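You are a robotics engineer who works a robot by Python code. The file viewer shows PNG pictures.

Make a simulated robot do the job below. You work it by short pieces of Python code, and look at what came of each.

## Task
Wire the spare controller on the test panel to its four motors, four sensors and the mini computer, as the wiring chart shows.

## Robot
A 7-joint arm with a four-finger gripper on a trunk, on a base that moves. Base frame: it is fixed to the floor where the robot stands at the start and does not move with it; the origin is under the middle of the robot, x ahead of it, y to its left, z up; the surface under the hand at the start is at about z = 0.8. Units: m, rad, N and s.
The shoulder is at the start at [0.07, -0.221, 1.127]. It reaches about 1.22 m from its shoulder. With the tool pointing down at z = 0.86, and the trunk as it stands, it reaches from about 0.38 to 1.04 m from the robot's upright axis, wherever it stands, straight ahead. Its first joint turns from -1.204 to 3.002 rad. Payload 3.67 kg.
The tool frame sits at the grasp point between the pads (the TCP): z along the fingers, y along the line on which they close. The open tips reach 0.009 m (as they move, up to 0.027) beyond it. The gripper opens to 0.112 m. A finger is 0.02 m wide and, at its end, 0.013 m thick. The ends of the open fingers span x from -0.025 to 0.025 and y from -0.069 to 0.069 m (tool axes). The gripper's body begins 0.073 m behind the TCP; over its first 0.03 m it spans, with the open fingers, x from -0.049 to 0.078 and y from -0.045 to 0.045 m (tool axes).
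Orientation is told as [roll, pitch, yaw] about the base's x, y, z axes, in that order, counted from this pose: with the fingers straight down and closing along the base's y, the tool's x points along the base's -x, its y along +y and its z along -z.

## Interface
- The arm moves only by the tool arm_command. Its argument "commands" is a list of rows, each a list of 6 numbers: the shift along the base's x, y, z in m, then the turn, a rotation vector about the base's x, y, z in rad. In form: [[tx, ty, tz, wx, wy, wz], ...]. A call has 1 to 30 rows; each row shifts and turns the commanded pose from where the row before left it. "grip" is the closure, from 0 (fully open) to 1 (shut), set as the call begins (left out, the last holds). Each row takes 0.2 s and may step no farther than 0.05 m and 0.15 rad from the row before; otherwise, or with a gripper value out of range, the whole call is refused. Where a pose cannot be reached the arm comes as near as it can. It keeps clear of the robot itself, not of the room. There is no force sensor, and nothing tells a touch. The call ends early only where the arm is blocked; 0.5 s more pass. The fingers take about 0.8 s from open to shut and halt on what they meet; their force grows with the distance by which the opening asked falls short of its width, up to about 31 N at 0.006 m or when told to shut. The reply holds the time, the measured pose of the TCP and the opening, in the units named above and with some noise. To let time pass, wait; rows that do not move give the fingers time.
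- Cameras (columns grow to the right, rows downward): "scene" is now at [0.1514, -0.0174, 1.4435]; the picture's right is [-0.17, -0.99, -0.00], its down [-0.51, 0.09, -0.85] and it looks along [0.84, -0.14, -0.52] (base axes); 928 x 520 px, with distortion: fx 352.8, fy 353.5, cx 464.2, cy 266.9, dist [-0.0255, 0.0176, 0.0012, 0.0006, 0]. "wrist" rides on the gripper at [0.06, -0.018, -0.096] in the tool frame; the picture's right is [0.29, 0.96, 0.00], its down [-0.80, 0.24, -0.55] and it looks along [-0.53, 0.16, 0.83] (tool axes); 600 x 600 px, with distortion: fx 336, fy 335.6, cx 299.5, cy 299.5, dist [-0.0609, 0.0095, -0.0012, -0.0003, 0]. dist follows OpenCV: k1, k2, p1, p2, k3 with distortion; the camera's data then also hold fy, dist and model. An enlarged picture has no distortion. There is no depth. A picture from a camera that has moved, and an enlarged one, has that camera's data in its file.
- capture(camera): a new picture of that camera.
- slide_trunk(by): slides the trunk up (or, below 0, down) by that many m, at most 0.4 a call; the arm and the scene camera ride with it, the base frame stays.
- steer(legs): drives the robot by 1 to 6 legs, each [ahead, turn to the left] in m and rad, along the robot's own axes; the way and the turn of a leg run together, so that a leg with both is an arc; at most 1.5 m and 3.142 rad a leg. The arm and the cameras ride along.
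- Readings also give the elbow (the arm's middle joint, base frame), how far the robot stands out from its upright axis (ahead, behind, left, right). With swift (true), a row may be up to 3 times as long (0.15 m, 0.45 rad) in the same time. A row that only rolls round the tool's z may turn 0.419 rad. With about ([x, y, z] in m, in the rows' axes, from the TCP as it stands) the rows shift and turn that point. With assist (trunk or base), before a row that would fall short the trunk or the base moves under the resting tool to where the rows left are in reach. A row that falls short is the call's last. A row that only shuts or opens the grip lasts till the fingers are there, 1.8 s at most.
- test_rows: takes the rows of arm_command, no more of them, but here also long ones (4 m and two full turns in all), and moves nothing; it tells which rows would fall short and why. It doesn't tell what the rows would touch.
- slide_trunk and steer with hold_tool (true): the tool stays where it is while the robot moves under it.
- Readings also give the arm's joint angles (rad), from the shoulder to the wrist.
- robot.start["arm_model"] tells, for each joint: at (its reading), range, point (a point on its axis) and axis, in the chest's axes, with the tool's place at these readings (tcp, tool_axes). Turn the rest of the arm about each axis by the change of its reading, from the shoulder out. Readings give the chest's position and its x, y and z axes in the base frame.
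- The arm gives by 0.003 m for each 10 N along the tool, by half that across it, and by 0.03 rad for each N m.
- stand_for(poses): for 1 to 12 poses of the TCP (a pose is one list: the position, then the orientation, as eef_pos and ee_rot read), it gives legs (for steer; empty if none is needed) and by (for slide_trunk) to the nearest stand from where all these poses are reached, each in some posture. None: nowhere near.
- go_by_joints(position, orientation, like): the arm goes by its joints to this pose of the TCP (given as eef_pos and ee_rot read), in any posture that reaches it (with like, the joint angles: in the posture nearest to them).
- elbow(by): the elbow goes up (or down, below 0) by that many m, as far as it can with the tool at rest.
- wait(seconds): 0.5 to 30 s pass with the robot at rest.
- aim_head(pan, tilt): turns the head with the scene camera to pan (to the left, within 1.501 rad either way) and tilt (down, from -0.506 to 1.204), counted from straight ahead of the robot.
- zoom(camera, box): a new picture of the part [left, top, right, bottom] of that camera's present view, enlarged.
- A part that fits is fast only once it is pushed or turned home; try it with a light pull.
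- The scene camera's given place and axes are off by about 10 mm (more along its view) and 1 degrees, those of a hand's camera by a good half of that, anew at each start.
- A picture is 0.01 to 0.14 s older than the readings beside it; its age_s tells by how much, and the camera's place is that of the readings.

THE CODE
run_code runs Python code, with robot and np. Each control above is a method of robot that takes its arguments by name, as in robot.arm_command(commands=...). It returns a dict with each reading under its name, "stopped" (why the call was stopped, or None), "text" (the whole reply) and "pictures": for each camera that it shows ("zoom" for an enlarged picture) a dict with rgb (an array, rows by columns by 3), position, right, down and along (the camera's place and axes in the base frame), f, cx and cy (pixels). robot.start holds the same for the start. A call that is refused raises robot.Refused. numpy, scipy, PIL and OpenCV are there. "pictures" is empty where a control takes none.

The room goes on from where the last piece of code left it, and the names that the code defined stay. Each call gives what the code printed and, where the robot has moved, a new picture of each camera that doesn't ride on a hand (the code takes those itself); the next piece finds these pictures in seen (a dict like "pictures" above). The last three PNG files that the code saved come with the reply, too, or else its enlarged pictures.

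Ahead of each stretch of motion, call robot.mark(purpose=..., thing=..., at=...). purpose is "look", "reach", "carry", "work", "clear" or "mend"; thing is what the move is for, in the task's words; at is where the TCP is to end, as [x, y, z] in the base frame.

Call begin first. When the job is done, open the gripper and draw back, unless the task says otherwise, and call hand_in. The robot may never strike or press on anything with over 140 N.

Request:
begin()

```text
The code runs in /workdir/runs/start0.
t: 0.0
eef_pos: [0.6343, 0.0537, 1.3024]
ee_rot: [0.001, 0.001, 0.0]
opening: 0.1119
joint angles: [2.934, -0.112, 0.433, 1.621, 0.012, -1.286, 0.442]
elbow: [0.2098, -0.151, 1.62]
trunk travel left (down, up): [-0.575, 0.265]
robot x, y, heading: [-0.0018, 0.0016, -0.001]
stands out: [0.693, 0.28, 0.3, 0.3]
chest position: [-0.0003, -0.0004, 1.1252]
chest axes: [[1.0, 0.0, -0.0001], [0.0, 1.0, 0.0001], [0.0001, -0.0001, 1.0]]
head pan, tilt: [-0.168, 0.548]
at 0 s; pictures: scene
```

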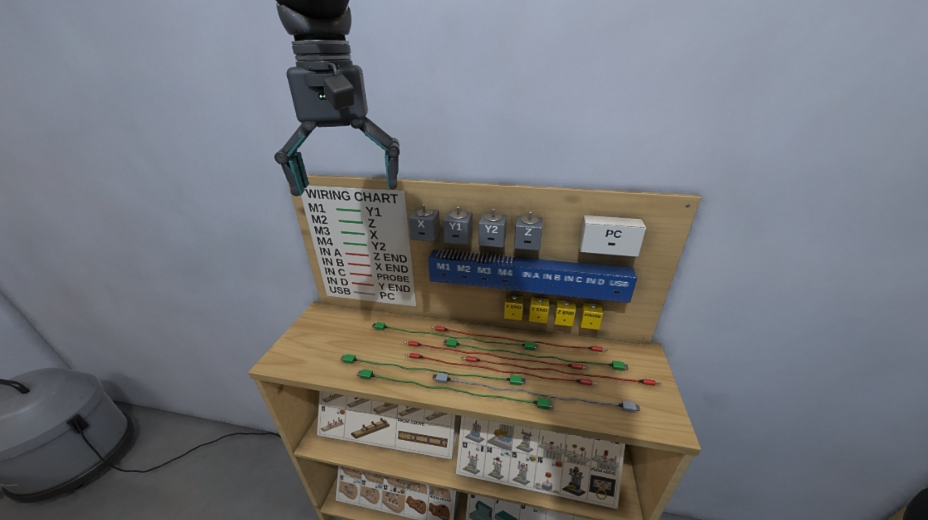

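```python
import numpy as np, cv2, json
from PIL import Image
print(robot.start.keys())
for k,v in robot.start.items():
    if k!='pictures': print(k, v)
p=robot.start['pictures']['scene']
print({k:v for k,v in p.items() if k!='rgb'})
def save(rgb,name): Image.fromarray(np.asarray(rgb).astype(np.uint8)).save(name)
z1=robot.zoom(camera='scene',box=[290,175,440,315]); 
z2=robot.zoom(camera='scene',box=[400,195,660,345]); 
z3=robot.zoom(camera='scene',box=[330,305,680,425]); 
for i,z in enumerate([z1,z2,z3]):
    q=z['pictures']['zoom']; print({k:v for k,v in q.items() if k!='rgb'}, q['rgb'].shape); save(q['rgb'],f'z{i}.png')
```

```text
dict_keys(['stopped', 'text', 't', 'eef_pos', 'ee_rot', 'opening', 'joint angles', 'elbow', 'trunk travel left (down, up)', 'robot x, y, heading', 'stands out', 'chest position', 'chest axes', 'head pan, tilt', 'pictures', 'arm_model'])
stopped None
text t: 0.0
eef_pos: [0.6343, 0.0537, 1.3024]
ee_rot: [0.001, 0.001, 0.0]
opening: 0.1119
joint angles: [2.934, -0.112, 0.433, 1.621, 0.012, -1.286, 0.442]
elbow: [0.2098, -0.151, 1.62]
trunk travel left (down, up): [-0.575, 0.265]
robot x, y, heading: [-0.0018, 0.0016, -0.001]
stands out: [0.693, 0.28, 0.3, 0.3]
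chest position: [-0.0003, -0.0004, 1.1252]
chest axes: [[1.0, 0.0, -0.0001], [0.0, 1.0, 0.0001], [0.0001, -0.0001, 1.0]]
head pan, tilt: [-0.168, 0.548]
t 0.0
eef_pos [0.6343, 0.0537, 1.3024]
ee_rot [0.001, 0.001, 0.0]
opening 0.1119
joint angles [2.934, -0.112, 0.433, 1.621, 0.012, -1.286, 0.442]
elbow [0.2098, -0.151, 1.62]
trunk travel left (down, up) [-0.575, 0.265]
robot x, y, heading [-0.0018, 0.0016, -0.001]
stands out [0.693, 0.28, 0.3, 0.3]
chest position [-0.0003, -0.0004, 1.1252]
chest axes [[1.0, 0.0, -0.0001], [0.0, 1.0, 0.0001], [0.0001, -0.0001, 1.0]]
head pan, tilt [-0.168, 0.548]
arm_model {'at': [2.93477, -0.11118, 0.43267, 1.62193, 0.01292, -1.28543, 0.44209], 'range': [[-1.15192, 2.96706], [-0.40143, 2.56563], [-2.56563, 2.56563], [0.03491, 2.51327], [-2.86234, 2.86234], [-2.00713, 2.00713], [-3.00197, 3.00197]], 'point': [[0.0699, -0.136, 0.0001], [0.0699, -0.2213, 0.0001], [0.1017, -0.204, 0.1519], [0.2081, -0.1483, 0.4974], [0.3504, -0.0805, 0.4893], [0.6335, 0.0535, 0.3974], [0.6335, 0.0535, 0.3424]], 'axis': [[0.0, -1.0, 0.0001], [0.9787, 0.0, -0.2053], [0.204, 0.111, 0.9726], [-0.431, 0.9022, -0.0126], [0.8674, 0.4104, -0.2814], [0.4278, -0.9039, 0.0001], [0.0001, -0.0001, -1.0]], 'slides': [False, False, False, False, False, False, False], 'tcp': [0.6335, 0.0535, 0.1759], 'tool_axes': [[-1.0, 0.0, -0.0001], [0.0, 1.0, -0.0001], [0.0001, -0.0001, -1.0]]}
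{'position': array([ 0.1514, -0.0174,  1.4435]), 'right': array([-1.673e-01, -9.859e-01, -1.000e-04]), 'down': array([-0.5137,  0.0873, -0.8535]), 'along': array([ 0.8415, -0.1428, -0.5211]), 'f': 352.8, 'cx': 464.2, 'cy': 266.9, 'fy': 353.5, 'dist': array([-0.0255,  0.0176,  0.0012,  0.0006,  0.    ]), 'model': 'radial', 'age_s': 0.112}
{'position': array([ 0.1514, -0.0174,  1.4435]), 'right': array([-1.673e-01, -9.859e-01, -1.000e-04]), 'down': array([-0.5137,  0.0873, -0.8535]), 'along': array([ 0.8415, -0.1428, -0.5211]), 'f': 1299.8, 'cx': 831.8, 'cy': 340.8, 'age_s': 0.112} (518, 928, 3)
{'position': array([ 0.1514, -0.0174,  1.4435]), 'right': array([-1.673e-01, -9.859e-01, -1.000e-04]), 'down': array([-0.5137,  0.0873, -0.8535]), 'along': array([ 0.8415, -0.1428, -0.5211]), 'f': 1214.2, 'cx': 235.6, 'cy': 248.9, 'age_s': 0.112} (518, 928, 3)
{'position': array([ 0.1514, -0.0174,  1.4435]), 'right': array([-1.673e-01, -9.859e-01, -1.000e-04]), 'down': array([-0.5137,  0.0873, -0.8535]), 'along': array([ 0.8415, -0.1428, -0.5211]), 'f': 929.2, 'cx': 355.7, 'cy': 0.1, 'age_s': 0.112} (518, 928, 3)
at 0 s; pictures: z0.png, z1.png, z2.png
```

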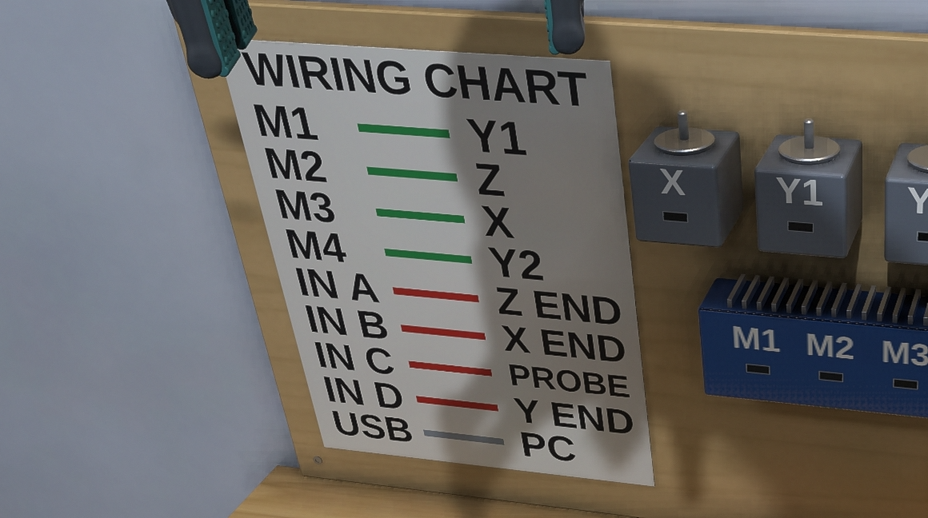

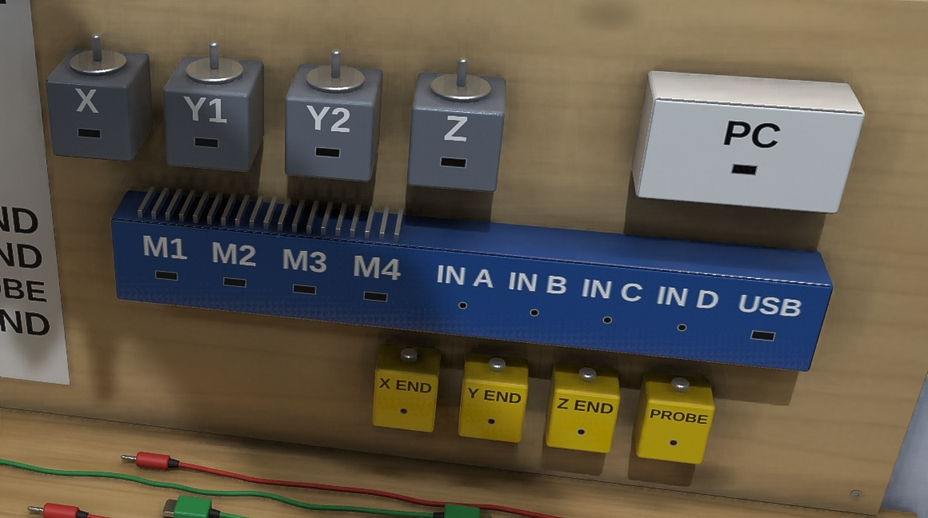

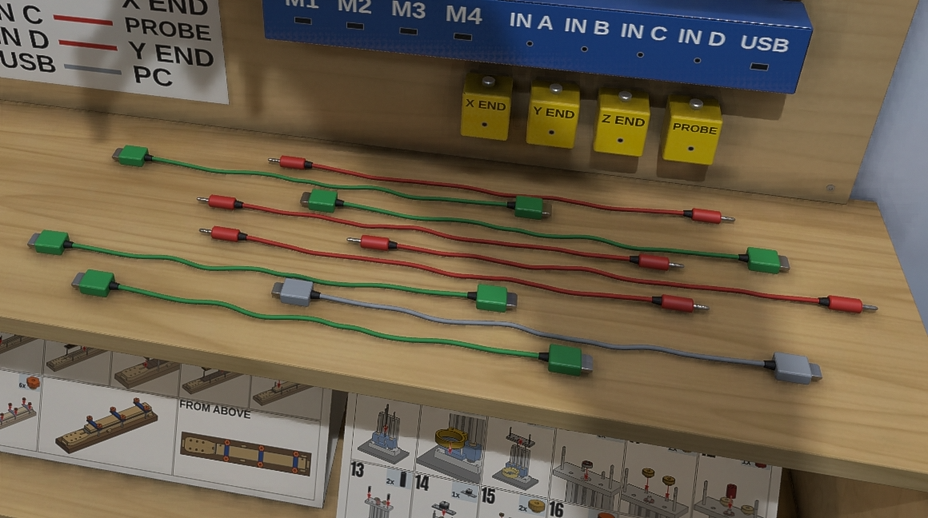

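```python
def zoomimg(cam,box,name=None):
    q=robot.zoom(camera=cam,box=list(box))['pictures']['zoom']
    if name: save(q['rgb'],name)
    return q
a=zoomimg('scene',[330,315,490,400],'a.png')
b=zoomimg('scene',[505,335,665,420],'b.png')
w=robot.capture(camera='wrist')
print(w.keys())
w0=w['pictures']['wrist']; save(w0['rgb'],'w.png'); print({k:v for k,v in w0.items() if k!='rgb'})
```

```text
dict_keys(['stopped', 'text', 'taken', 'pictures'])
{'position': array([0.5732, 0.0359, 1.3986]), 'right': array([-2.872e-01,  9.579e-01, -1.000e-04]), 'down': array([0.7971, 0.239 , 0.5545]), 'along': array([ 0.5312,  0.1591, -0.8322]), 'f': 336.0, 'cx': 299.5, 'cy': 299.5, 'fy': 335.6, 'dist': array([-0.0609,  0.0095, -0.0012, -0.0003,  0.    ]), 'model': 'radial', 'age_s': 0.096}
at 0 s; pictures: a.png, b.png, w.png
```

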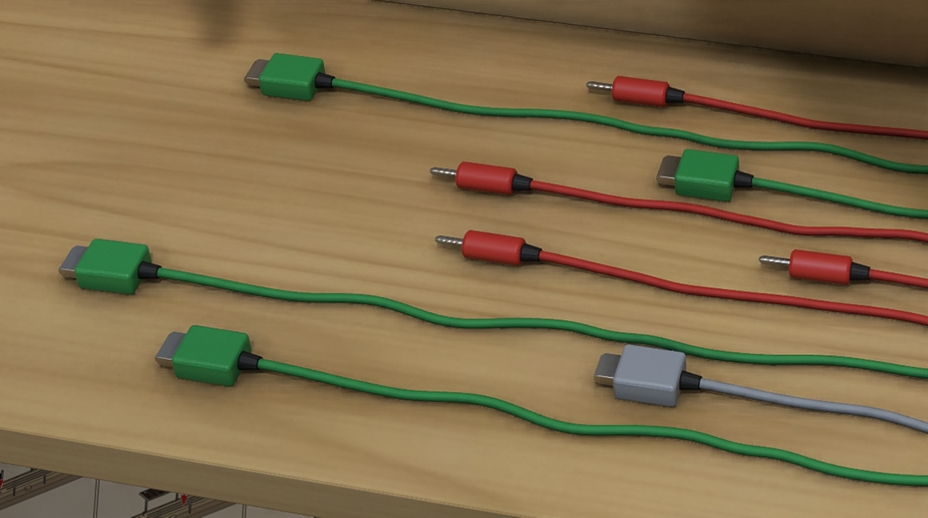

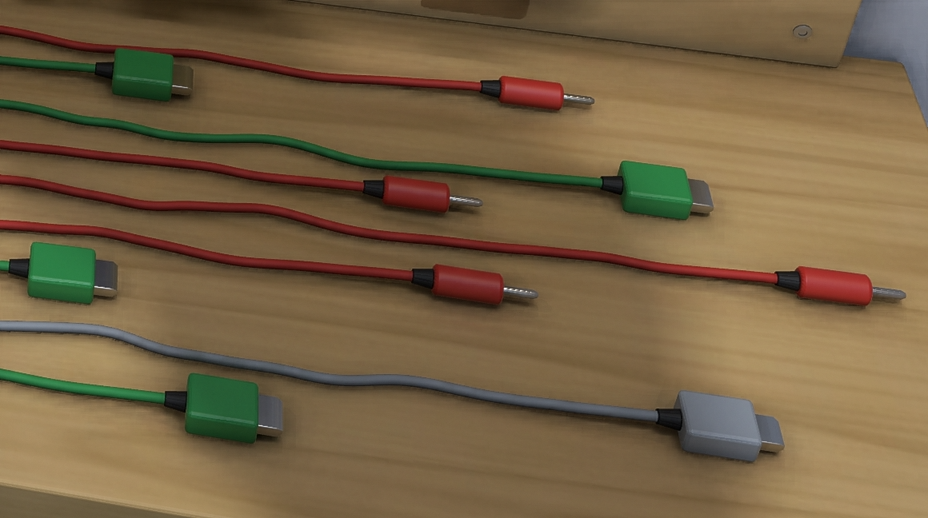

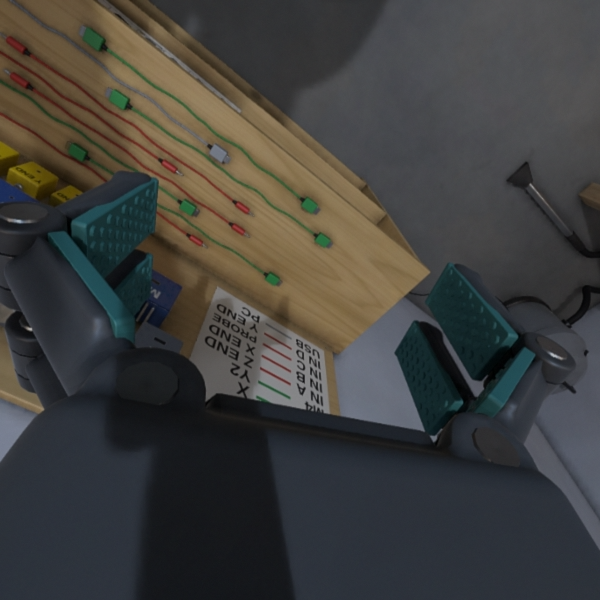

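```python
from scipy.spatial.transform import Rotation as Rot
from scipy.optimize import least_squares
np.set_printoptions(precision=4,suppress=True,linewidth=160)
def camR(c): return np.stack([c['right'],c['down'],c['along']],1)
def Kd(c):
    K=np.array([[c['f'],0,c['cx']],[0,c.get('fy',c['f']),c['cy']],[0,0,1.]])
    return K,np.array(c.get('dist',np.zeros(5)),float)
def ray(c,uv):
    K,d=Kd(c)
    n=cv2.undistortPointsIter(np.array(uv,float).reshape(-1,1,2),K,d,None,None,(3,40,1e-9)).reshape(-1,2)
    v=np.c_[n,np.ones(len(n))]@camR(c).T
    v/=np.linalg.norm(v,axis=1)[:,None]
    return v[0] if np.ndim(uv)==1 else v
def proj(c,P):
    K,d=Kd(c); P2=np.atleast_2d(np.array(P,float))
    q=(P2-c['position'])@np.linalg.inv(camR(c)).T
    uv=cv2.projectPoints(q.reshape(-1,1,3),np.zeros(3),np.zeros(3),K,d)[0].reshape(-1,2)
    return uv[0] if np.ndim(P)==1 else uv
def hit(c,uv,p0,n):
    r=ray(c,uv); o=np.array(c['position']); n=np.array(n,float)
    t=((np.array(p0)-o)@n)/(r@n)
    return o+(t[...,None]*r if r.ndim==2 else t*r)
def hitz(c,uv,z): return hit(c,uv,[0,0,z],[0,0,1])
def tri(obs):
    A=np.zeros((3,3));b=np.zeros(3)
    for c,uv in obs:
        r=ray(c,uv);M=np.eye(3)-np.outer(r,r);A+=M;b+=M@c['position']
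    P=np.linalg.solve(A,b)
    return P,[np.linalg.norm(np.cross(P-c['position'],ray(c,uv))) for c,uv in obs]
s0=robot.start['pictures']['scene']
pairs={'g1L':((379,326),(272,278)),'r0L':((440,328.5),(196,240)),'g2L':((451,342.5),(189,207)),'r2L':((414,343.5),(238,229)),'r3L':((415,355.5),(241,207)),
'g3L':((349,358),(323,240)),'g4L':((366,373.5),(310,205)),'uL':((441,377.5),(218,153)),'g4R':((544,404),(93,39)),'g3R':((517,380),(118,99)),'g1R':((530,346),(77,151)),'corner':((249,373),(430,270))}
for k,(u,v) in pairs.items():
    print(k,*tri([(s0,u),(w0,v)]))
```

```text
g1L [0.9167 0.0846 0.8057] [np.float64(0.004111594906166723), np.float64(0.004111594906166761)]
r0L [ 0.8751 -0.0762  0.8094] [np.float64(0.0021847035632744276), np.float64(0.00218470356327446)]
g2L [ 0.8132 -0.0968  0.8129] [np.float64(0.0012773036153979579), np.float64(0.0012773036153979297)]
r2L [ 0.8325 -0.0042  0.8061] [np.float64(0.0019057824057189272), np.float64(0.0019057824057189213)]
r3L [ 0.7888 -0.0059  0.8076] [np.float64(0.0031157156736222754), np.float64(0.0031157156736222984)]
g3L [0.8088 0.1552 0.8049] [np.float64(0.0020821422811314505), np.float64(0.002082142281131375)]
g4L [0.7508 0.1107 0.8064] [np.float64(0.0019606215507796064), np.float64(0.001960621550779635)]
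uL [ 0.709  -0.0609  0.8088] [np.float64(0.00292384767903729), np.float64(0.0029238476790373245)]
g4R [ 0.6032 -0.2667  0.8056] [np.float64(0.0006261698908050229), np.float64(0.000626169890805037)]
g3R [ 0.673  -0.2278  0.8078] [np.float64(0.0003328742283972124), np.float64(0.0003328742283970951)]
g1R [ 0.7692 -0.2914  0.8114] [np.float64(0.0011971563121606786), np.float64(0.001197156312160704)]
corner [0.814  0.3928 0.7891] [np.float64(0.0014292127484836423), np.float64(0.0014292127484837771)]
at 0 s; pictures: none, as the robot has not moved
```

```python
for nm,uv in {'FL':(249,373),'FR':(700,449),'BL':(312,302),'BR':(663,343),'boardBR':(652,342),'boardBL':(323,305)}.items():
    print(nm,hitz(s0,uv,0.80))
a=zoomimg('scene',[410,200,560,290],'a.png')
b=zoomimg('scene',[495,255,645,340],'b.png')
c=zoomimg('wrist',[0,100,240,340],'c.png')
```

```text
FL [0.8035 0.3876 0.8   ]
FR [ 0.4606 -0.5257  0.8   ]
BL [1.0677 0.2941 0.8   ]
BR [ 0.7312 -0.6398  0.8   ]
boardBR [ 0.7394 -0.6138  0.8   ]
boardBL [1.0468 0.2585 0.8   ]
at 0 s; pictures: a.png, b.png, c.png
```

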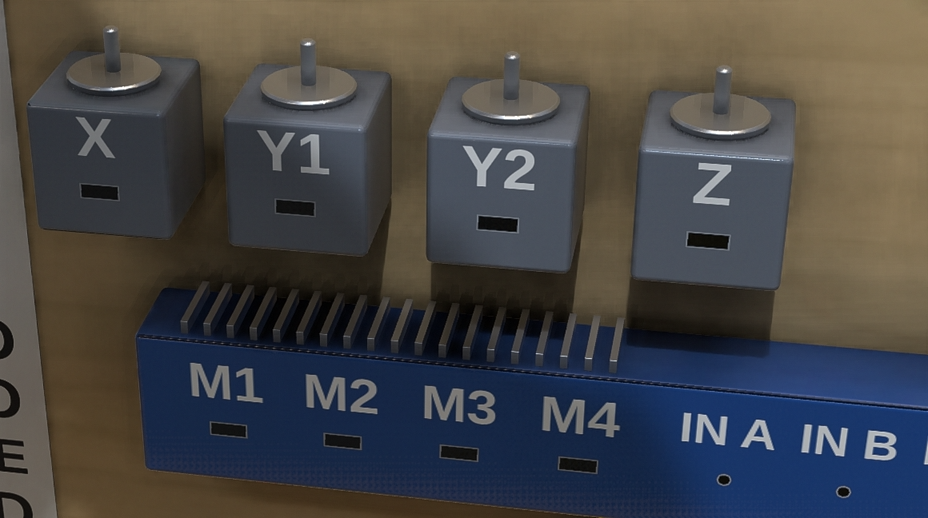

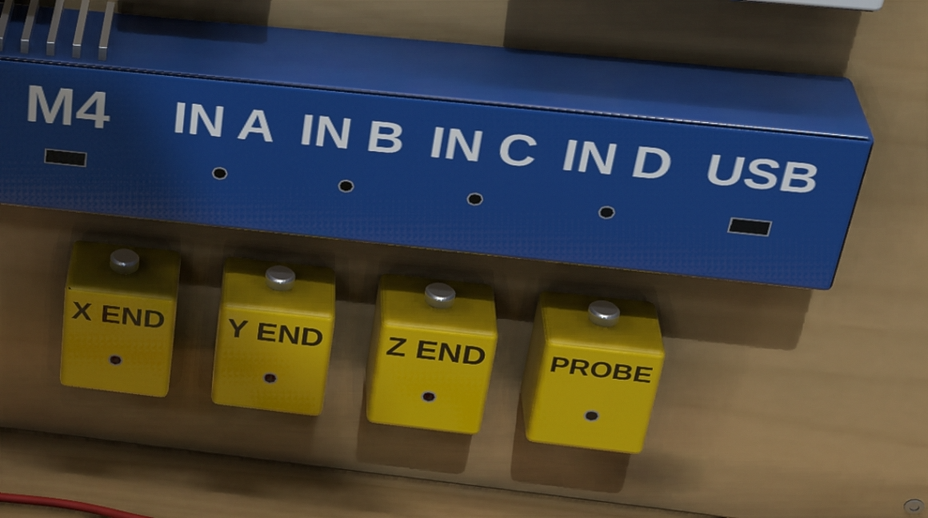

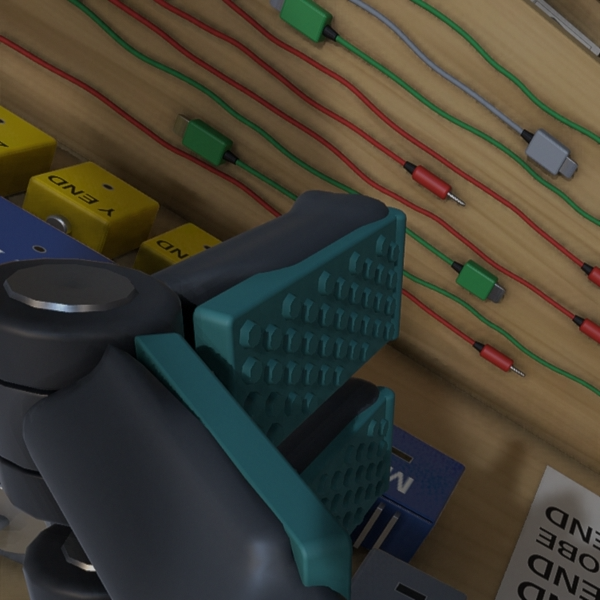

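```python
psi=np.radians(-19.9)
def frame(psi):
    return np.array([[np.cos(psi),-np.sin(psi),0],[np.sin(psi),np.cos(psi),0],[0,0,1.]])
F=frame(psi); N=F[:,0]; Lv=F[:,1]
ub=0.90
def onu(c,uv,u): return hit(c,uv,N*u,N)@F
def onz(c,uv,z): return hitz(c,uv,z)@F
def depth(c,rear,front,nm):
    r=onu(c,rear,ub); f=onz(c,front,r[2]); print(nm,'rear',r,'front',f); return f[0]
uZ=depth(a,(797,100),(794,161),'motorZ')
uX=depth(a,(202,58),(178,113),'motorX')
uC=depth(b,(850,78),(872,137),'ctrl right')
uC2=depth(a,(163,288),(137,336),'ctrl left')
uP=depth(b,(655,299),(664,352),'probe')
uP2=depth(b,(492,283),(497,332),'zend')
q=z2['pictures']['zoom']
uPC=depth(q,(848,83),(864,113),'PC')
for nm,c,uv,u in [('X',a,(99,192),uZ),('Y1',a,(294.5,208),uZ),('Y2',a,(498,224),uZ),('Z',a,(708,241),uZ),('M1',a,(228,430),uC),('M2',a,(342,441.5),uC),('M3',a,(459,453),uC),('M4',a,(577.5,465),uC),
   ('A',b,(219.5,173),uC),('B',b,(346,186),uC),('C',b,(475,199),uC),('D',b,(606.5,212.5),uC),('USB',b,(749.5,227),uC),('XE',b,(115.5,359.5),uP),('YE',b,(270,378),uP),('ZE',b,(428.5,397),uP),('PR',b,(591.5,415.5),uP),('PC',q,(743.5,169.5),uPC)]:
    print(nm,onu(c,uv,u))
print('board top',onu(s0,(701,195),ub),onu(s0,(400,180),ub))
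pa=zoomimg('scene',[520,390,570,418],'a.png')
pb=zoomimg('scene',[560,368,610,396],'b.png')
pc=zoomimg('scene',[605,390,655,418],'c.png')
print(pa['f'],pa['rgb'].shape)
```

```text
motorZ rear [ 0.9    -0.0078  1.1267] front [ 0.8432 -0.0062  1.1267]
motorX rear [0.9    0.2301 1.1268] front [0.8448 0.2261 1.1268]
ctrl right rear [ 0.9    -0.2261  1.0182] front [ 0.8582 -0.2247  1.0182]
ctrl left rear [0.9    0.2516 1.0182] front [0.8574 0.2518 1.0182]
probe rear [ 0.9    -0.177   0.9066] front [ 0.8648 -0.1754  0.9066]
zend rear [ 0.9    -0.1124  0.9061] front [ 0.8668 -0.1116  0.9061]
PC rear [ 0.9    -0.214   1.1394] front [ 0.8554 -0.2126  1.1394]
X [0.8432 0.2594 1.0912]
Y1 [0.8432 0.1806 1.0911]
Y2 [0.8432 0.1011 1.0913]
Z [0.8432 0.0216 1.0913]
M1 [0.8582 0.2142 0.9753]
M2 [0.8582 0.1646 0.9752]
M3 [0.8582 0.1147 0.9752]
M4 [0.8582 0.065  0.975 ]
A [0.8582 0.0049 0.9748]
B [ 0.8582 -0.0434  0.9746]
C [ 0.8582 -0.0918  0.9745]
D [ 0.8582 -0.1402  0.9742]
USB [ 0.8582 -0.1919  0.974 ]
XE [0.8648 0.0383 0.872 ]
YE [ 0.8648 -0.0256  0.8714]
ZE [ 0.8648 -0.0898  0.8708]
PR [ 0.8648 -0.1542  0.8708]
PC [ 0.8554 -0.1538  1.0964]
board top [ 0.9    -0.3134  1.1997] [0.9    0.3207 1.1935]
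5417.6 (518, 928, 3)
at 0 s; pictures: a.png, b.png, c.png
```

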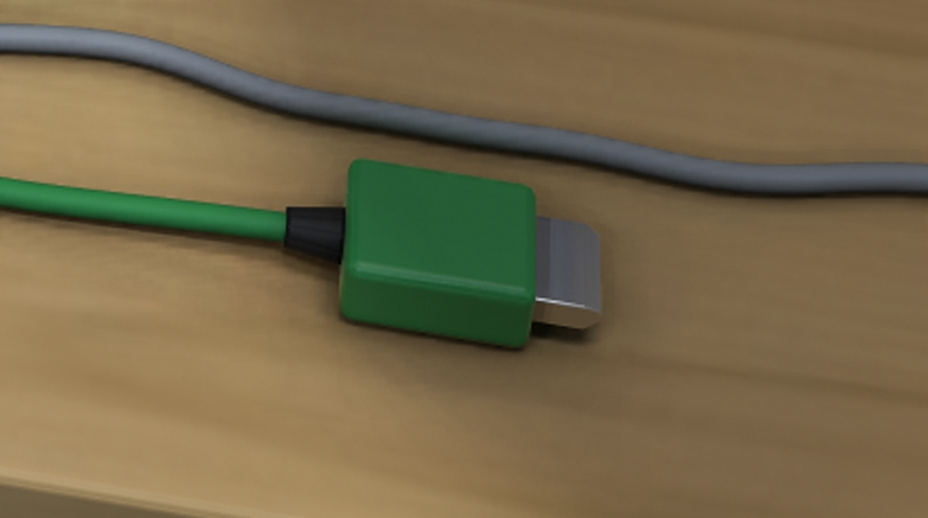

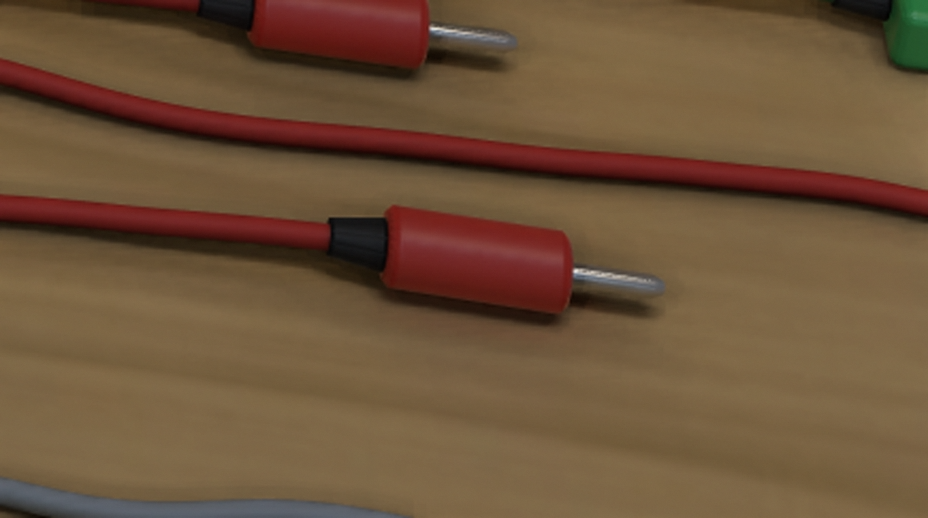

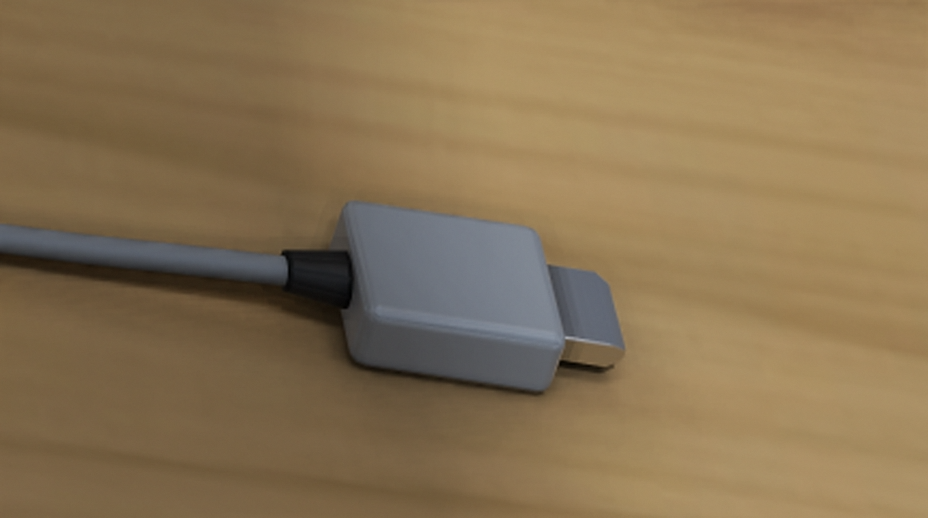

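```python
for nm,uv,z in [('topBL',(349,158),.814),('topBR',(535,184),.814),('topFL',(342,266),.814),('topFR',(533,295),.814),('botFL',(339,320),.80),('botFR',(528,350),.80),('tongue back root',(537,216),.81),('tongue front root',(537,300),.81),('tongue tip',(601,270),.81),('boot end',(286,226),.807)]:
    print(nm,onz(pa,uv,z))
for nm,uv,z in [('rear',(386,247),.806),('front',(572,273),.806),('tip',(664,286),.806),('boot',(329,236),.806),('top',(480,216),.806),('bot',(474,304),.806),('pin t',(620,271),.806),('pin b',(618,291),.806)]:
    print(nm,onz(pb,uv,z))
for nm,uv,z in [('topBL',(343,200),.812),('topBR',(538,229),.812),('topFL',(366,316),.812),('topFR',(563,342),.812),('botFL',(352,366),.80),('botFR',(548,395),.80),('tongue back root',(548,265),.808),('tongue front root',(565,338),.808),('tongue tip',(615,315),.808),('boot end',(286,270),.807)]:
    print(nm,onz(pc,uv,z))
plugs0={'g1L':(379,326),'g1R':(530,346),'r0L':(440,328.5),'r0R':(596.5,348.5),'g2L':(451,342.5),'g2R':(619,365.5),'r2L':(414,343.5),'r2R':(577,367),'r1L':(471.5,359),'r1R':(648.5,382),'r3L':(415,355.5),'r3R':(585.5,382),
'g3L':(349,358),'g3R':(517,380),'uL':(441,377.5),'uR':(629,406),'g4L':(366,373.5),'g4R':(544,404)}
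for k,v in plugs0.items(): print(k,onz(s0,v,0.807))
print(onz(s0,(249,373),.8),onz(s0,(700,449),.8))
```

```text
topBL [ 0.6652 -0.0306  0.814 ]
topBR [ 0.6654 -0.0559  0.814 ]
topFL [ 0.6472 -0.0297  0.814 ]
topFR [ 0.6471 -0.0551  0.814 ]
botFL [ 0.6493 -0.0307  0.8   ]
botFR [ 0.6491 -0.0562  0.8   ]
tongue back root [ 0.6634 -0.0566  0.81  ]
tongue front root [ 0.6496 -0.0562  0.81  ]
tongue tip [ 0.656 -0.065  0.81 ]
boot end [ 0.6579 -0.0227  0.807 ]
rear [ 0.7333 -0.1262  0.806 ]
front [ 0.7333 -0.1525  0.806 ]
tip [ 0.7332 -0.1655  0.806 ]
boot [ 0.7339 -0.1181  0.806 ]
top [ 0.7418 -0.1405  0.806 ]
bot [ 0.7249 -0.1378  0.806 ]
pin t [ 0.7349 -0.1595  0.806 ]
pin b [ 0.731  -0.1587  0.806 ]
topBL [ 0.6913 -0.2085  0.812 ]
topBR [ 0.6911 -0.2339  0.812 ]
topFL [ 0.6723 -0.2078  0.812 ]
topFR [ 0.6728 -0.2331  0.812 ]
botFL [ 0.6736 -0.209   0.8   ]
botFR [ 0.6736 -0.2342  0.8   ]
tongue back root [ 0.6886 -0.2356  0.808 ]
tongue front root [ 0.6768 -0.2352  0.808 ]
tongue tip [ 0.6818 -0.2427  0.808 ]
boot end [ 0.6822 -0.2004  0.807 ]
g1L [0.8298 0.3944 0.807 ]
g1R [ 0.8259 -0.0116  0.807 ]
r0L [0.8498 0.2286 0.807 ]
r0R [ 0.8465 -0.1769  0.807 ]
g2L [0.8027 0.1882 0.807 ]
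g2R [ 0.7973 -0.2222  0.807 ]
r2L [0.7821 0.2806 0.807 ]
r2R [ 0.7749 -0.1229  0.807 ]
r1L [0.7559 0.1273 0.807 ]
r1R [ 0.7574 -0.279   0.807 ]
r3L [0.7424 0.2658 0.807 ]
r3R [ 0.7323 -0.138   0.807 ]
g3L [0.7052 0.422  0.807 ]
g3R [0.7108 0.0151 0.807 ]
uL [0.6871 0.1869 0.807 ]
uR [ 0.6828 -0.2217  0.807 ]
g4L [0.667  0.3611 0.807 ]
g4R [ 0.6564 -0.0447  0.807 ]
[0.6236 0.6379 0.8   ] [ 0.612  -0.3375  0.8   ]
at 0 s; pictures: none, as the robot has not moved
```

```python
pa=zoomimg('scene',[240,0,440,200],'a.png')
pb=zoomimg('scene',[260,120,420,205],'b.png')
pc=zoomimg('wrist',[380,250,600,470],'c.png')
```

```text
at 0 s; pictures: a.png, b.png, c.png
```

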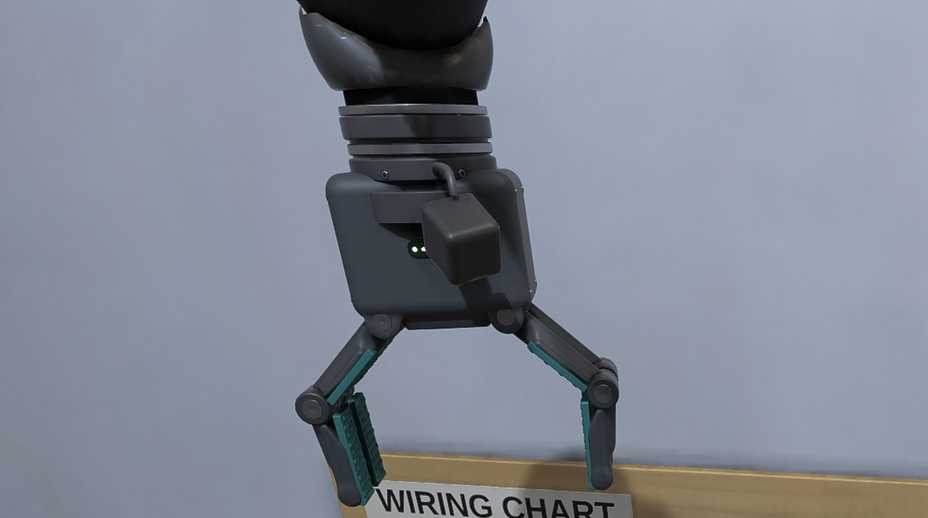

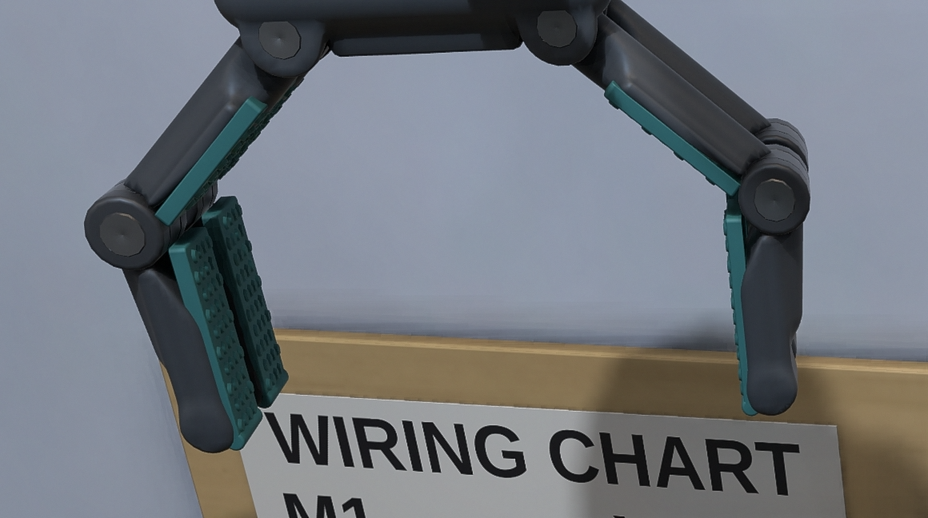

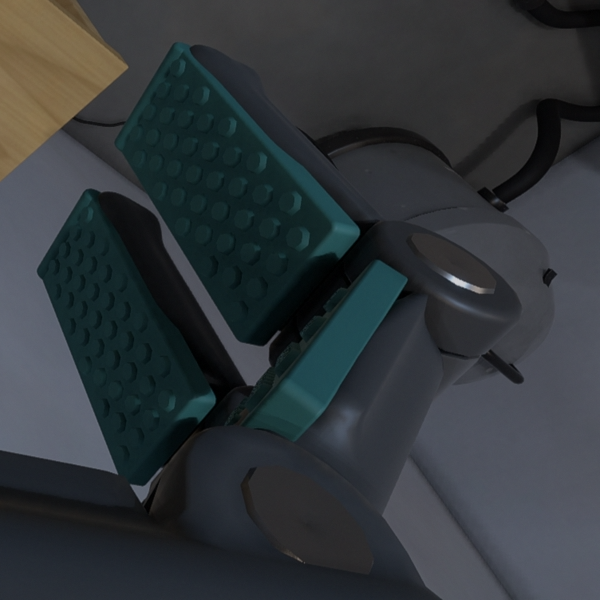

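```python
import time
for i in range(4):
    w=robot.capture(camera='wrist'); q=w['pictures']['wrist']
    print(w['text'], w['taken'], q['position'].tolist(), q['along'].tolist(), q['right'].tolist())
R0=np.diag([-1.,1,-1])
def Rof(rpy): return Rot.from_euler('xyz',rpy).as_matrix()@R0
def rpyof(R): return Rot.from_matrix(R@R0).as_euler('xyz')
def B(p): return F@np.array(p,float)
def Rtool(yaw_rel=0,tilt=0,roll=0):  # degrees, relative to the panel
    return Rof([np.radians(roll),-np.radians(tilt),psi+np.radians(yaw_rel)])
cur=dict(p=np.array(robot.start['eef_pos']),R=Rof(robot.start['ee_rot']))
def rows_between(p0,Ra,p1,Rb,n=1):
    return [list((p1-p0)/n)+list(Rot.from_matrix(Rb@Ra.T).as_rotvec()/n)]*n
for nm,seq in {'pick r3R':[((0.732,-0.118,0.83),Rtool(-90))],
  'pick g3L':[((0.705,0.40,0.83),Rtool(90))],
  'X':[((0.80,0.26,1.11),Rtool(0,10))],'PC':[((0.81,-0.154,1.11),Rtool(0,10))],'XE':[((0.81,0.04,0.88),Rtool(0,25))],'M1':[((0.81,0.214,0.98),Rtool(0,25))]}.items():
    p,R=seq[0]
    print(nm,robot.test_rows(commands=rows_between(cur['p'],cur['R'],B(p),R))['text'])
```

```text
taken  [0.5732, 0.0359, 1.3986] [0.5312, 0.1591, -0.8322] [-0.2872, 0.9579, -0.0001]
taken  [0.5732, 0.0359, 1.3986] [0.5312, 0.1591, -0.8322] [-0.2872, 0.9579, -0.0001]
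taken  [0.5732, 0.0359, 1.3986] [0.5312, 0.1591, -0.8322] [-0.2872, 0.9579, -0.0001]
taken  [0.5732, 0.0359, 1.3986] [0.5312, 0.1591, -0.8322] [-0.2872, 0.9579, -0.0001]
pick r3R every row is in reach
pick g3L every row is in reach
X every row is in reach
PC every row is in reach
XE every row is in reach
M1 every row is in reach
at 0 s; pictures: scene
```

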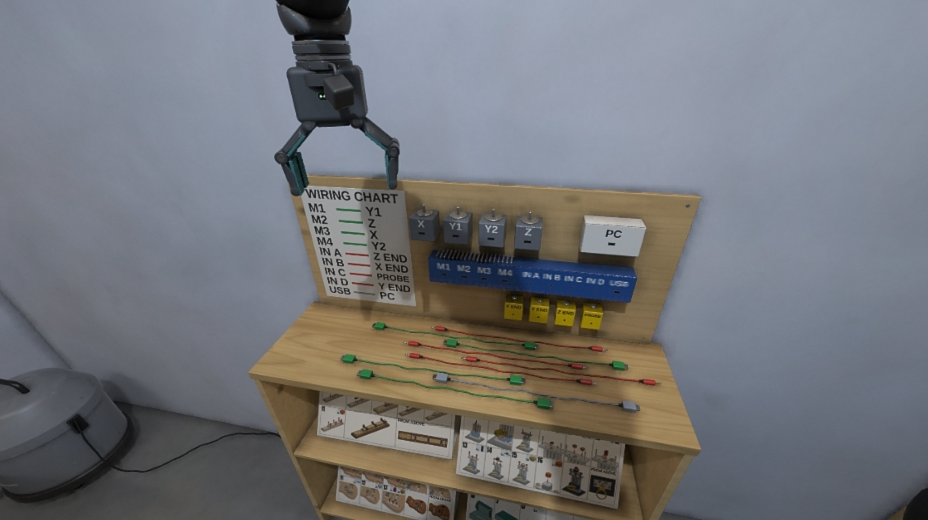

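```python
SOCK={'X':(0.8432,0.2594,1.0912),'Y1':(0.8432,0.1806,1.0911),'Y2':(0.8432,0.1011,1.0913),'Z':(0.8432,0.0216,1.0913),
'M1':(0.8582,0.2142,0.9753),'M2':(0.8582,0.1646,0.9752),'M3':(0.8582,0.1147,0.9752),'M4':(0.8582,0.065,0.975),
'A':(0.8582,0.0049,0.9748),'B':(0.8582,-0.0434,0.9746),'C':(0.8582,-0.0918,0.9745),'D':(0.8582,-0.1402,0.9742),'USB':(0.8582,-0.1919,0.974),
'XE':(0.8648,0.0383,0.872),'YE':(0.8648,-0.0256,0.8714),'ZE':(0.8648,-0.0898,0.8708),'PR':(0.8648,-0.1542,0.8708),'PC':(0.8554,-0.1538,1.0964)}
SOCK={k:B(v) for k,v in SOCK.items()}
PLUG={k:hitz(s0,v,0.807) for k,v in plugs0.items()}
def zoomat(cam,c,P,mag=6):
    uv=proj(c,P); W,H=(928,520) if cam=='scene' else (600,600)
    w,h=W/mag,H/mag
    l=float(np.clip(uv[0]-w/2,0,W-w)); t=float(np.clip(uv[1]-h/2,0,H-h))
    return zoomimg(cam,[int(l),int(t),int(l+w),int(t+h)])
def crop(q,uv,r,out=None):
    M=np.array([[1,0,-(uv[0]-r)],[0,1,-(uv[1]-r)]],float)
    s=1 if out is None else out/(2*r)
    return cv2.warpAffine(q['rgb'],M*s,(int(2*r*s),int(2*r*s)),flags=cv2.INTER_CUBIC)
def sheet(ims,cols,name):
    h,w=ims[0].shape[:2]; rows=-(-len(ims)//cols)
    S=np.zeros((rows*h,cols*w,3),np.uint8)
    for i,m in enumerate(ims): S[i//cols*h:i//cols*h+h,i%cols*w:i%cols*w+w]=m[:h,:w]
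    save(S,name)
def lab(im,t): 
    im=np.ascontiguousarray(im); cv2.putText(im,t,(3,14),cv2.FONT_HERSHEY_SIMPLEX,0.5,(255,0,255),1,cv2.LINE_AA); return im
S0={k:zoomat('scene',s0,P) for k,P in {**SOCK,**PLUG}.items()}
sheet([lab(crop(S0[k],proj(S0[k],SOCK[k]),35,160),k) for k in SOCK],6,'a.png')
sheet([lab(crop(S0[k],proj(S0[k],PLUG[k]),70,180),k) for k in PLUG],6,'b.png')
W0={k:zoomat('wrist',w0,P) for k,P in PLUG.items() if k in('g1L','r0L','g2L','r2L','r3L','g3L','g4L','uL','g4R','g3R','g1R','r1L','r3R','r2R')}
sheet([lab(crop(W0[k],proj(W0[k],PLUG[k]),100,180),k) for k in W0],6,'c.png')
fL=zoomimg('wrist',[40,160,200,320]); fR=pc
```

```text
at 0 s; pictures: a.png, b.png, c.png
```

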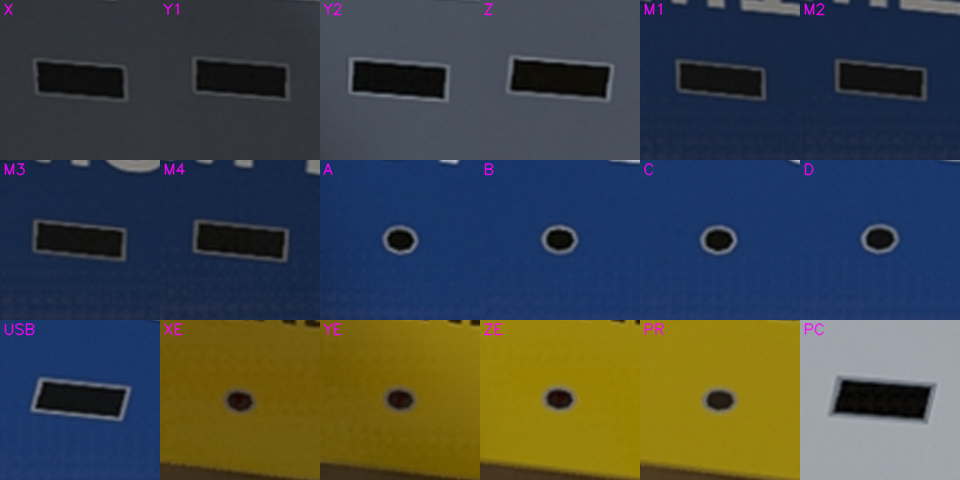

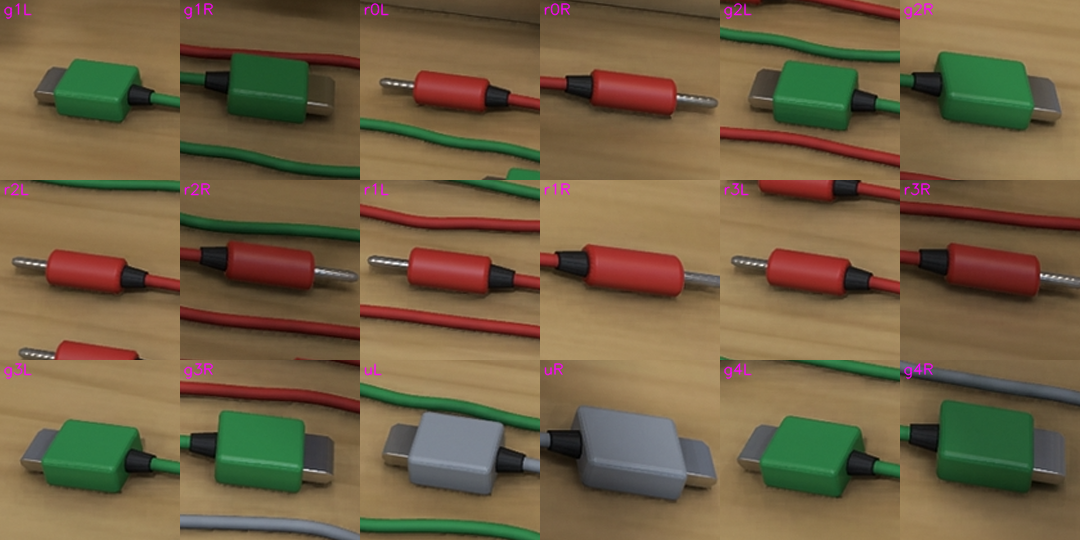

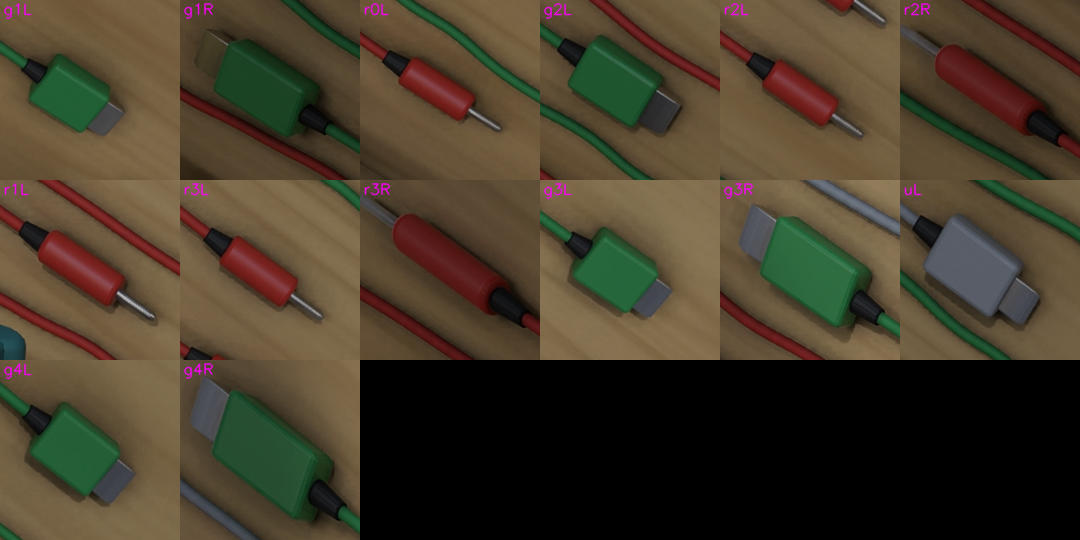

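```python
from scipy.spatial.transform import Slerp
from scipy.interpolate import PchipInterpolator
state={'last':robot.start,'grip':0.0}
LOG=[]
def plan(wps,vmax=0.04,wmax=0.13,ease=True,p0=None,Ra=None,nmin=1):
    p0=cur['p'] if p0 is None else p0; Ra=cur['R'] if Ra is None else Ra
    P=[np.array(p0)]+[np.array(w[0],float) for w in wps]; Rs=[Ra]+[w[1] for w in wps]
    vs=[w[2] if len(w)>2 else vmax for w in wps]
    d=[max(np.linalg.norm(P[i+1]-P[i])/vs[i],np.linalg.norm(Rot.from_matrix(Rs[i+1]@Rs[i].T).as_rotvec())/wmax,1e-3) for i in range(len(wps))]
    s=np.r_[0,np.cumsum(d)]; T=s[-1]
    fp=PchipInterpolator(s,np.array(P)) if len(P)>2 else (lambda x:np.array([P[0]+(P[1]-P[0])*t/T for t in x]))
    sl=Slerp(s,Rot.from_matrix(np.array(Rs)))
    n=max(nmin,int(np.ceil(T))+(1 if ease and T>2 else 0))
    while True:
        wgt=np.ones(n)
        if ease and n>=3: wgt[0]=0.5; wgt[-1]=0.4
        ss=np.clip(np.r_[0,np.cumsum(wgt)]/wgt.sum()*T,0,T)
        pp=fp(ss); rr=sl(ss).as_matrix()
        rows=[list(pp[i+1]-pp[i])+list(Rot.from_matrix(rr[i+1]@rr[i].T).as_rotvec()) for i in range(n)]
        A=np.array(rows)
        if np.linalg.norm(A[:,:3],axis=1).max()<0.0495 and np.linalg.norm(A[:,3:],axis=1).max()<0.148: break
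        n+=1
    return [[float(x) for x in r] for r in rows]
def meas(r=None):
    r=r or state['last']; return np.array(r['eef_pos']),Rof(r['ee_rot'])
def send(rows,grip=None,quiet=False):
    for i in range(0,len(rows),30):
        part=rows[i:i+30]
        kw={} if (grip is None or i>0) else {'grip':float(grip)}
        r=robot.arm_command(commands=part,**kw)
        if kw: state['grip']=grip
        for x in part:
            cur['p']=cur['p']+np.array(x[:3]); cur['R']=Rot.from_rotvec(x[3:]).as_matrix()@cur['R']
        state['last']=r
        p,R=meas(r)
        LOG.append(dict(t=r['t'],pc=cur['p'].copy(),Rc=cur['R'].copy(),p=p,R=R,op=r['opening'],q=r['joint angles']))
        if not quiet or r['stopped']:
            print(f"t={r['t']} uvz={p@F} err_mm={(p-cur['p'])@F*1000} rot_err_deg={np.degrees(Rot.from_matrix(R@cur['R'].T).as_rotvec()@F)} open={r['opening']} stopped={r['stopped']}")
        if r['stopped']:
            print(r['text']); raise RuntimeError('stopped')
    return r
def go(wps,grip=None,hold=0,quiet=False,**kw):
    return send(plan(wps,**kw)+[[0.]*6]*hold,grip,quiet)
def mark(purpose,thing,at): robot.mark(purpose=purpose,thing=thing,at=[float(x) for x in at])
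def wcap(): return robot.capture(camera='wrist')['pictures']['wrist']
def scap(): return robot.capture(camera='scene')['pictures']['scene']
VIEWS=[dict(cam='scene',c=s0,z=S0,pose=meas(robot.start)),dict(cam='wrist',c=w0,z=W0,pose=meas(robot.start))]
def inview(c,P,m=25,W=600,H=600):
    if (P-c['position'])@c['along']<0.02: return False
    d=(P-c['position']); 
    if d@c['along']/np.linalg.norm(d)<0.6: return False
    uv=proj(c,P); return m<uv[0]<W-m and m<uv[1]<H-m
def wview(pts,mag=5):
    c=wcap(); z={k:zoomat('wrist',c,P,mag) for k,P in pts.items() if inview(c,P) and proj(c,P)[1]<430}
    v=dict(cam='wrist',c=c,z=z,pose=meas()); VIEWS.append(v); return v
mark('reach','red cable plug',B((0.732,-0.118,0.828)))
r=go([(B((0.655,0.135,1.165)),Rtool(-15))])
print(r['text'])
v=wview({**SOCK,**PLUG}); save(v['c']['rgb'],'w.png')
ks=[k for k in v['z']]
sheet([lab(crop(v['z'][k],proj(v['z'][k],{**SOCK,**PLUG}[k]),110,150),k) for k in ks],7,'a.png')
```

```text
t=2.0 uvz=[0.6549 0.1332 1.1655] err_mm=[-0.1204 -1.8412  0.5   ] rot_err_deg=[ 0.1916 -0.1701 -0.0502] open=0.1119 stopped=None
t: 2.0
eef_pos: [0.6611, -0.0977, 1.1655]
ee_rot: [0.004, -0.002, -0.61]
opening: 0.1119
joint angles: [2.869, -0.08, 0.18, 1.864, 0.035, -0.995, 0.785]
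elbow: [0.2442, -0.1726, 1.6176]
joints allow a turn about the tool's z of: [0.698, -4.712]
trunk travel left (down, up): [-0.575, 0.265]
robot x, y, heading: [-0.0018, 0.0016, -0.001]
stands out: [0.723, 0.28, 0.3, 0.3]
chest position: [-0.0003, -0.0003, 1.125]
chest axes: [[1.0, 0.0, -0.0001], [0.0, 1.0, 0.0001], [0.0001, -0.0001, 1.0]]
head pan, tilt: [-0.168, 0.548]
at 2 s; pictures: scene, w.png, a.png
```

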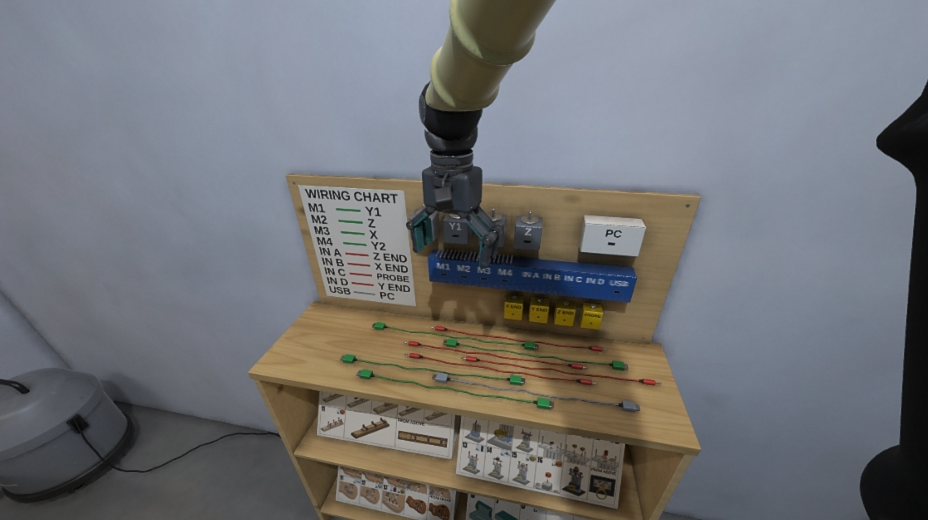

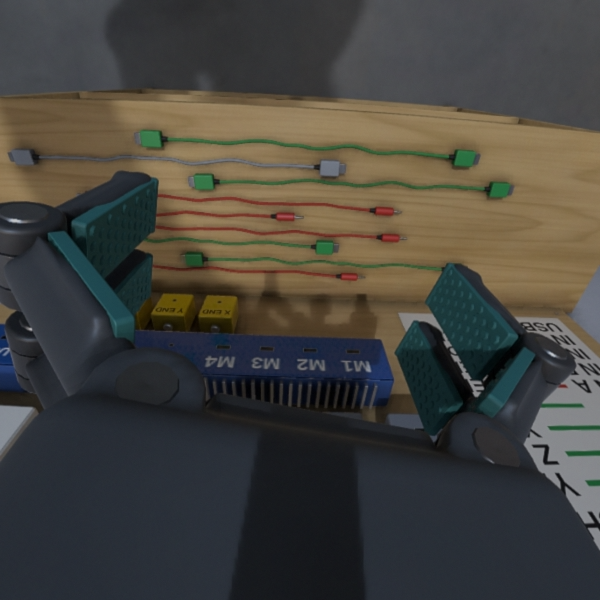

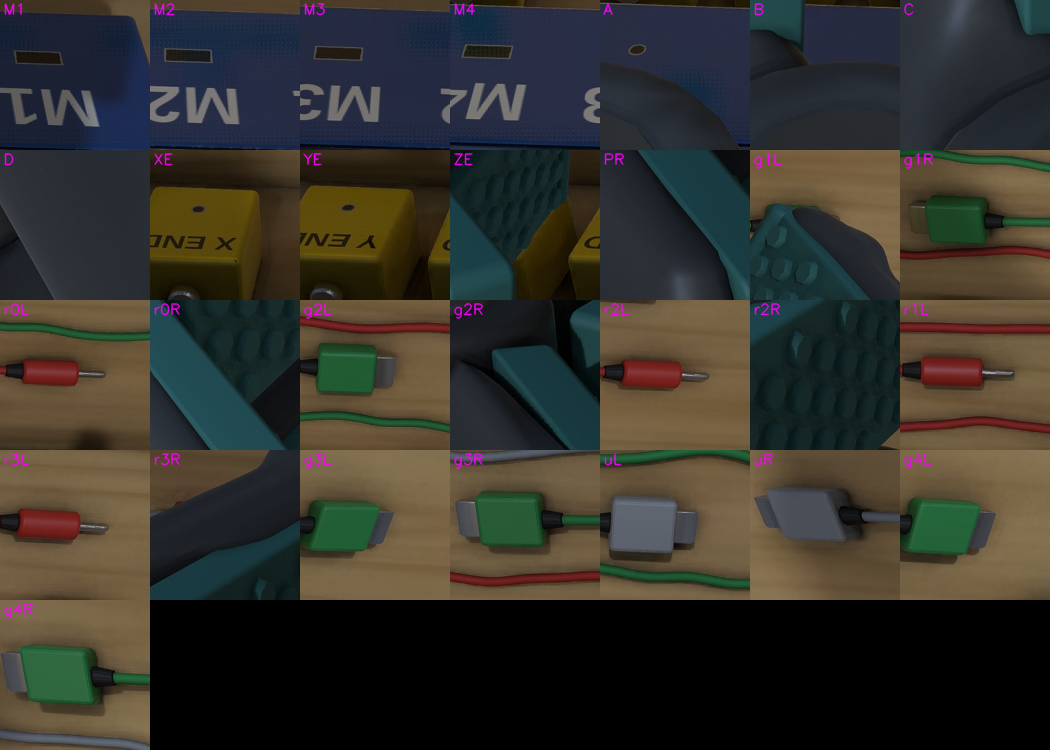

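```python
def test(wps,**kw):
    p0,Ra=cur['p'],cur['R']; rows=[]
    for w in wps:
        rows+=rows_between(p0,Ra,np.array(w[0]),w[1]); p0,Ra=np.array(w[0]),w[1]
    t=robot.test_rows(commands=[[float(x) for x in r] for r in rows]); return t['text']
print(test([(B((0.70,0.0,1.02)),Rtool(-45)),(B((0.732,-0.118,0.90)),Rtool(-90)),(B((0.732,-0.118,0.83)),Rtool(-90))]))
print(test([(B((0.655,0.135,1.165)),Rtool(-75))]))
print(test([(B((0.655,0.135,1.165)),Rtool(-135))]))
print(test([(B((0.655,0.135,1.165)),Rtool(100))]))
print(state['last'].keys())
sz=zoomimg('scene',[370,80,540,280],'a.png')
```

```text
every row is in reach
every row is in reach
every row is in reach
every row is in reach
dict_keys(['stopped', 'text', 't', 'eef_pos', 'ee_rot', 'opening', 'joint angles', 'elbow', "joints allow a turn about the tool's z of", 'trunk travel left (down, up)', 'robot x, y, heading', 'stands out', 'chest position', 'chest axes', 'head pan, tilt', 'pictures'])
at 2 s; pictures: scene, a.png
```

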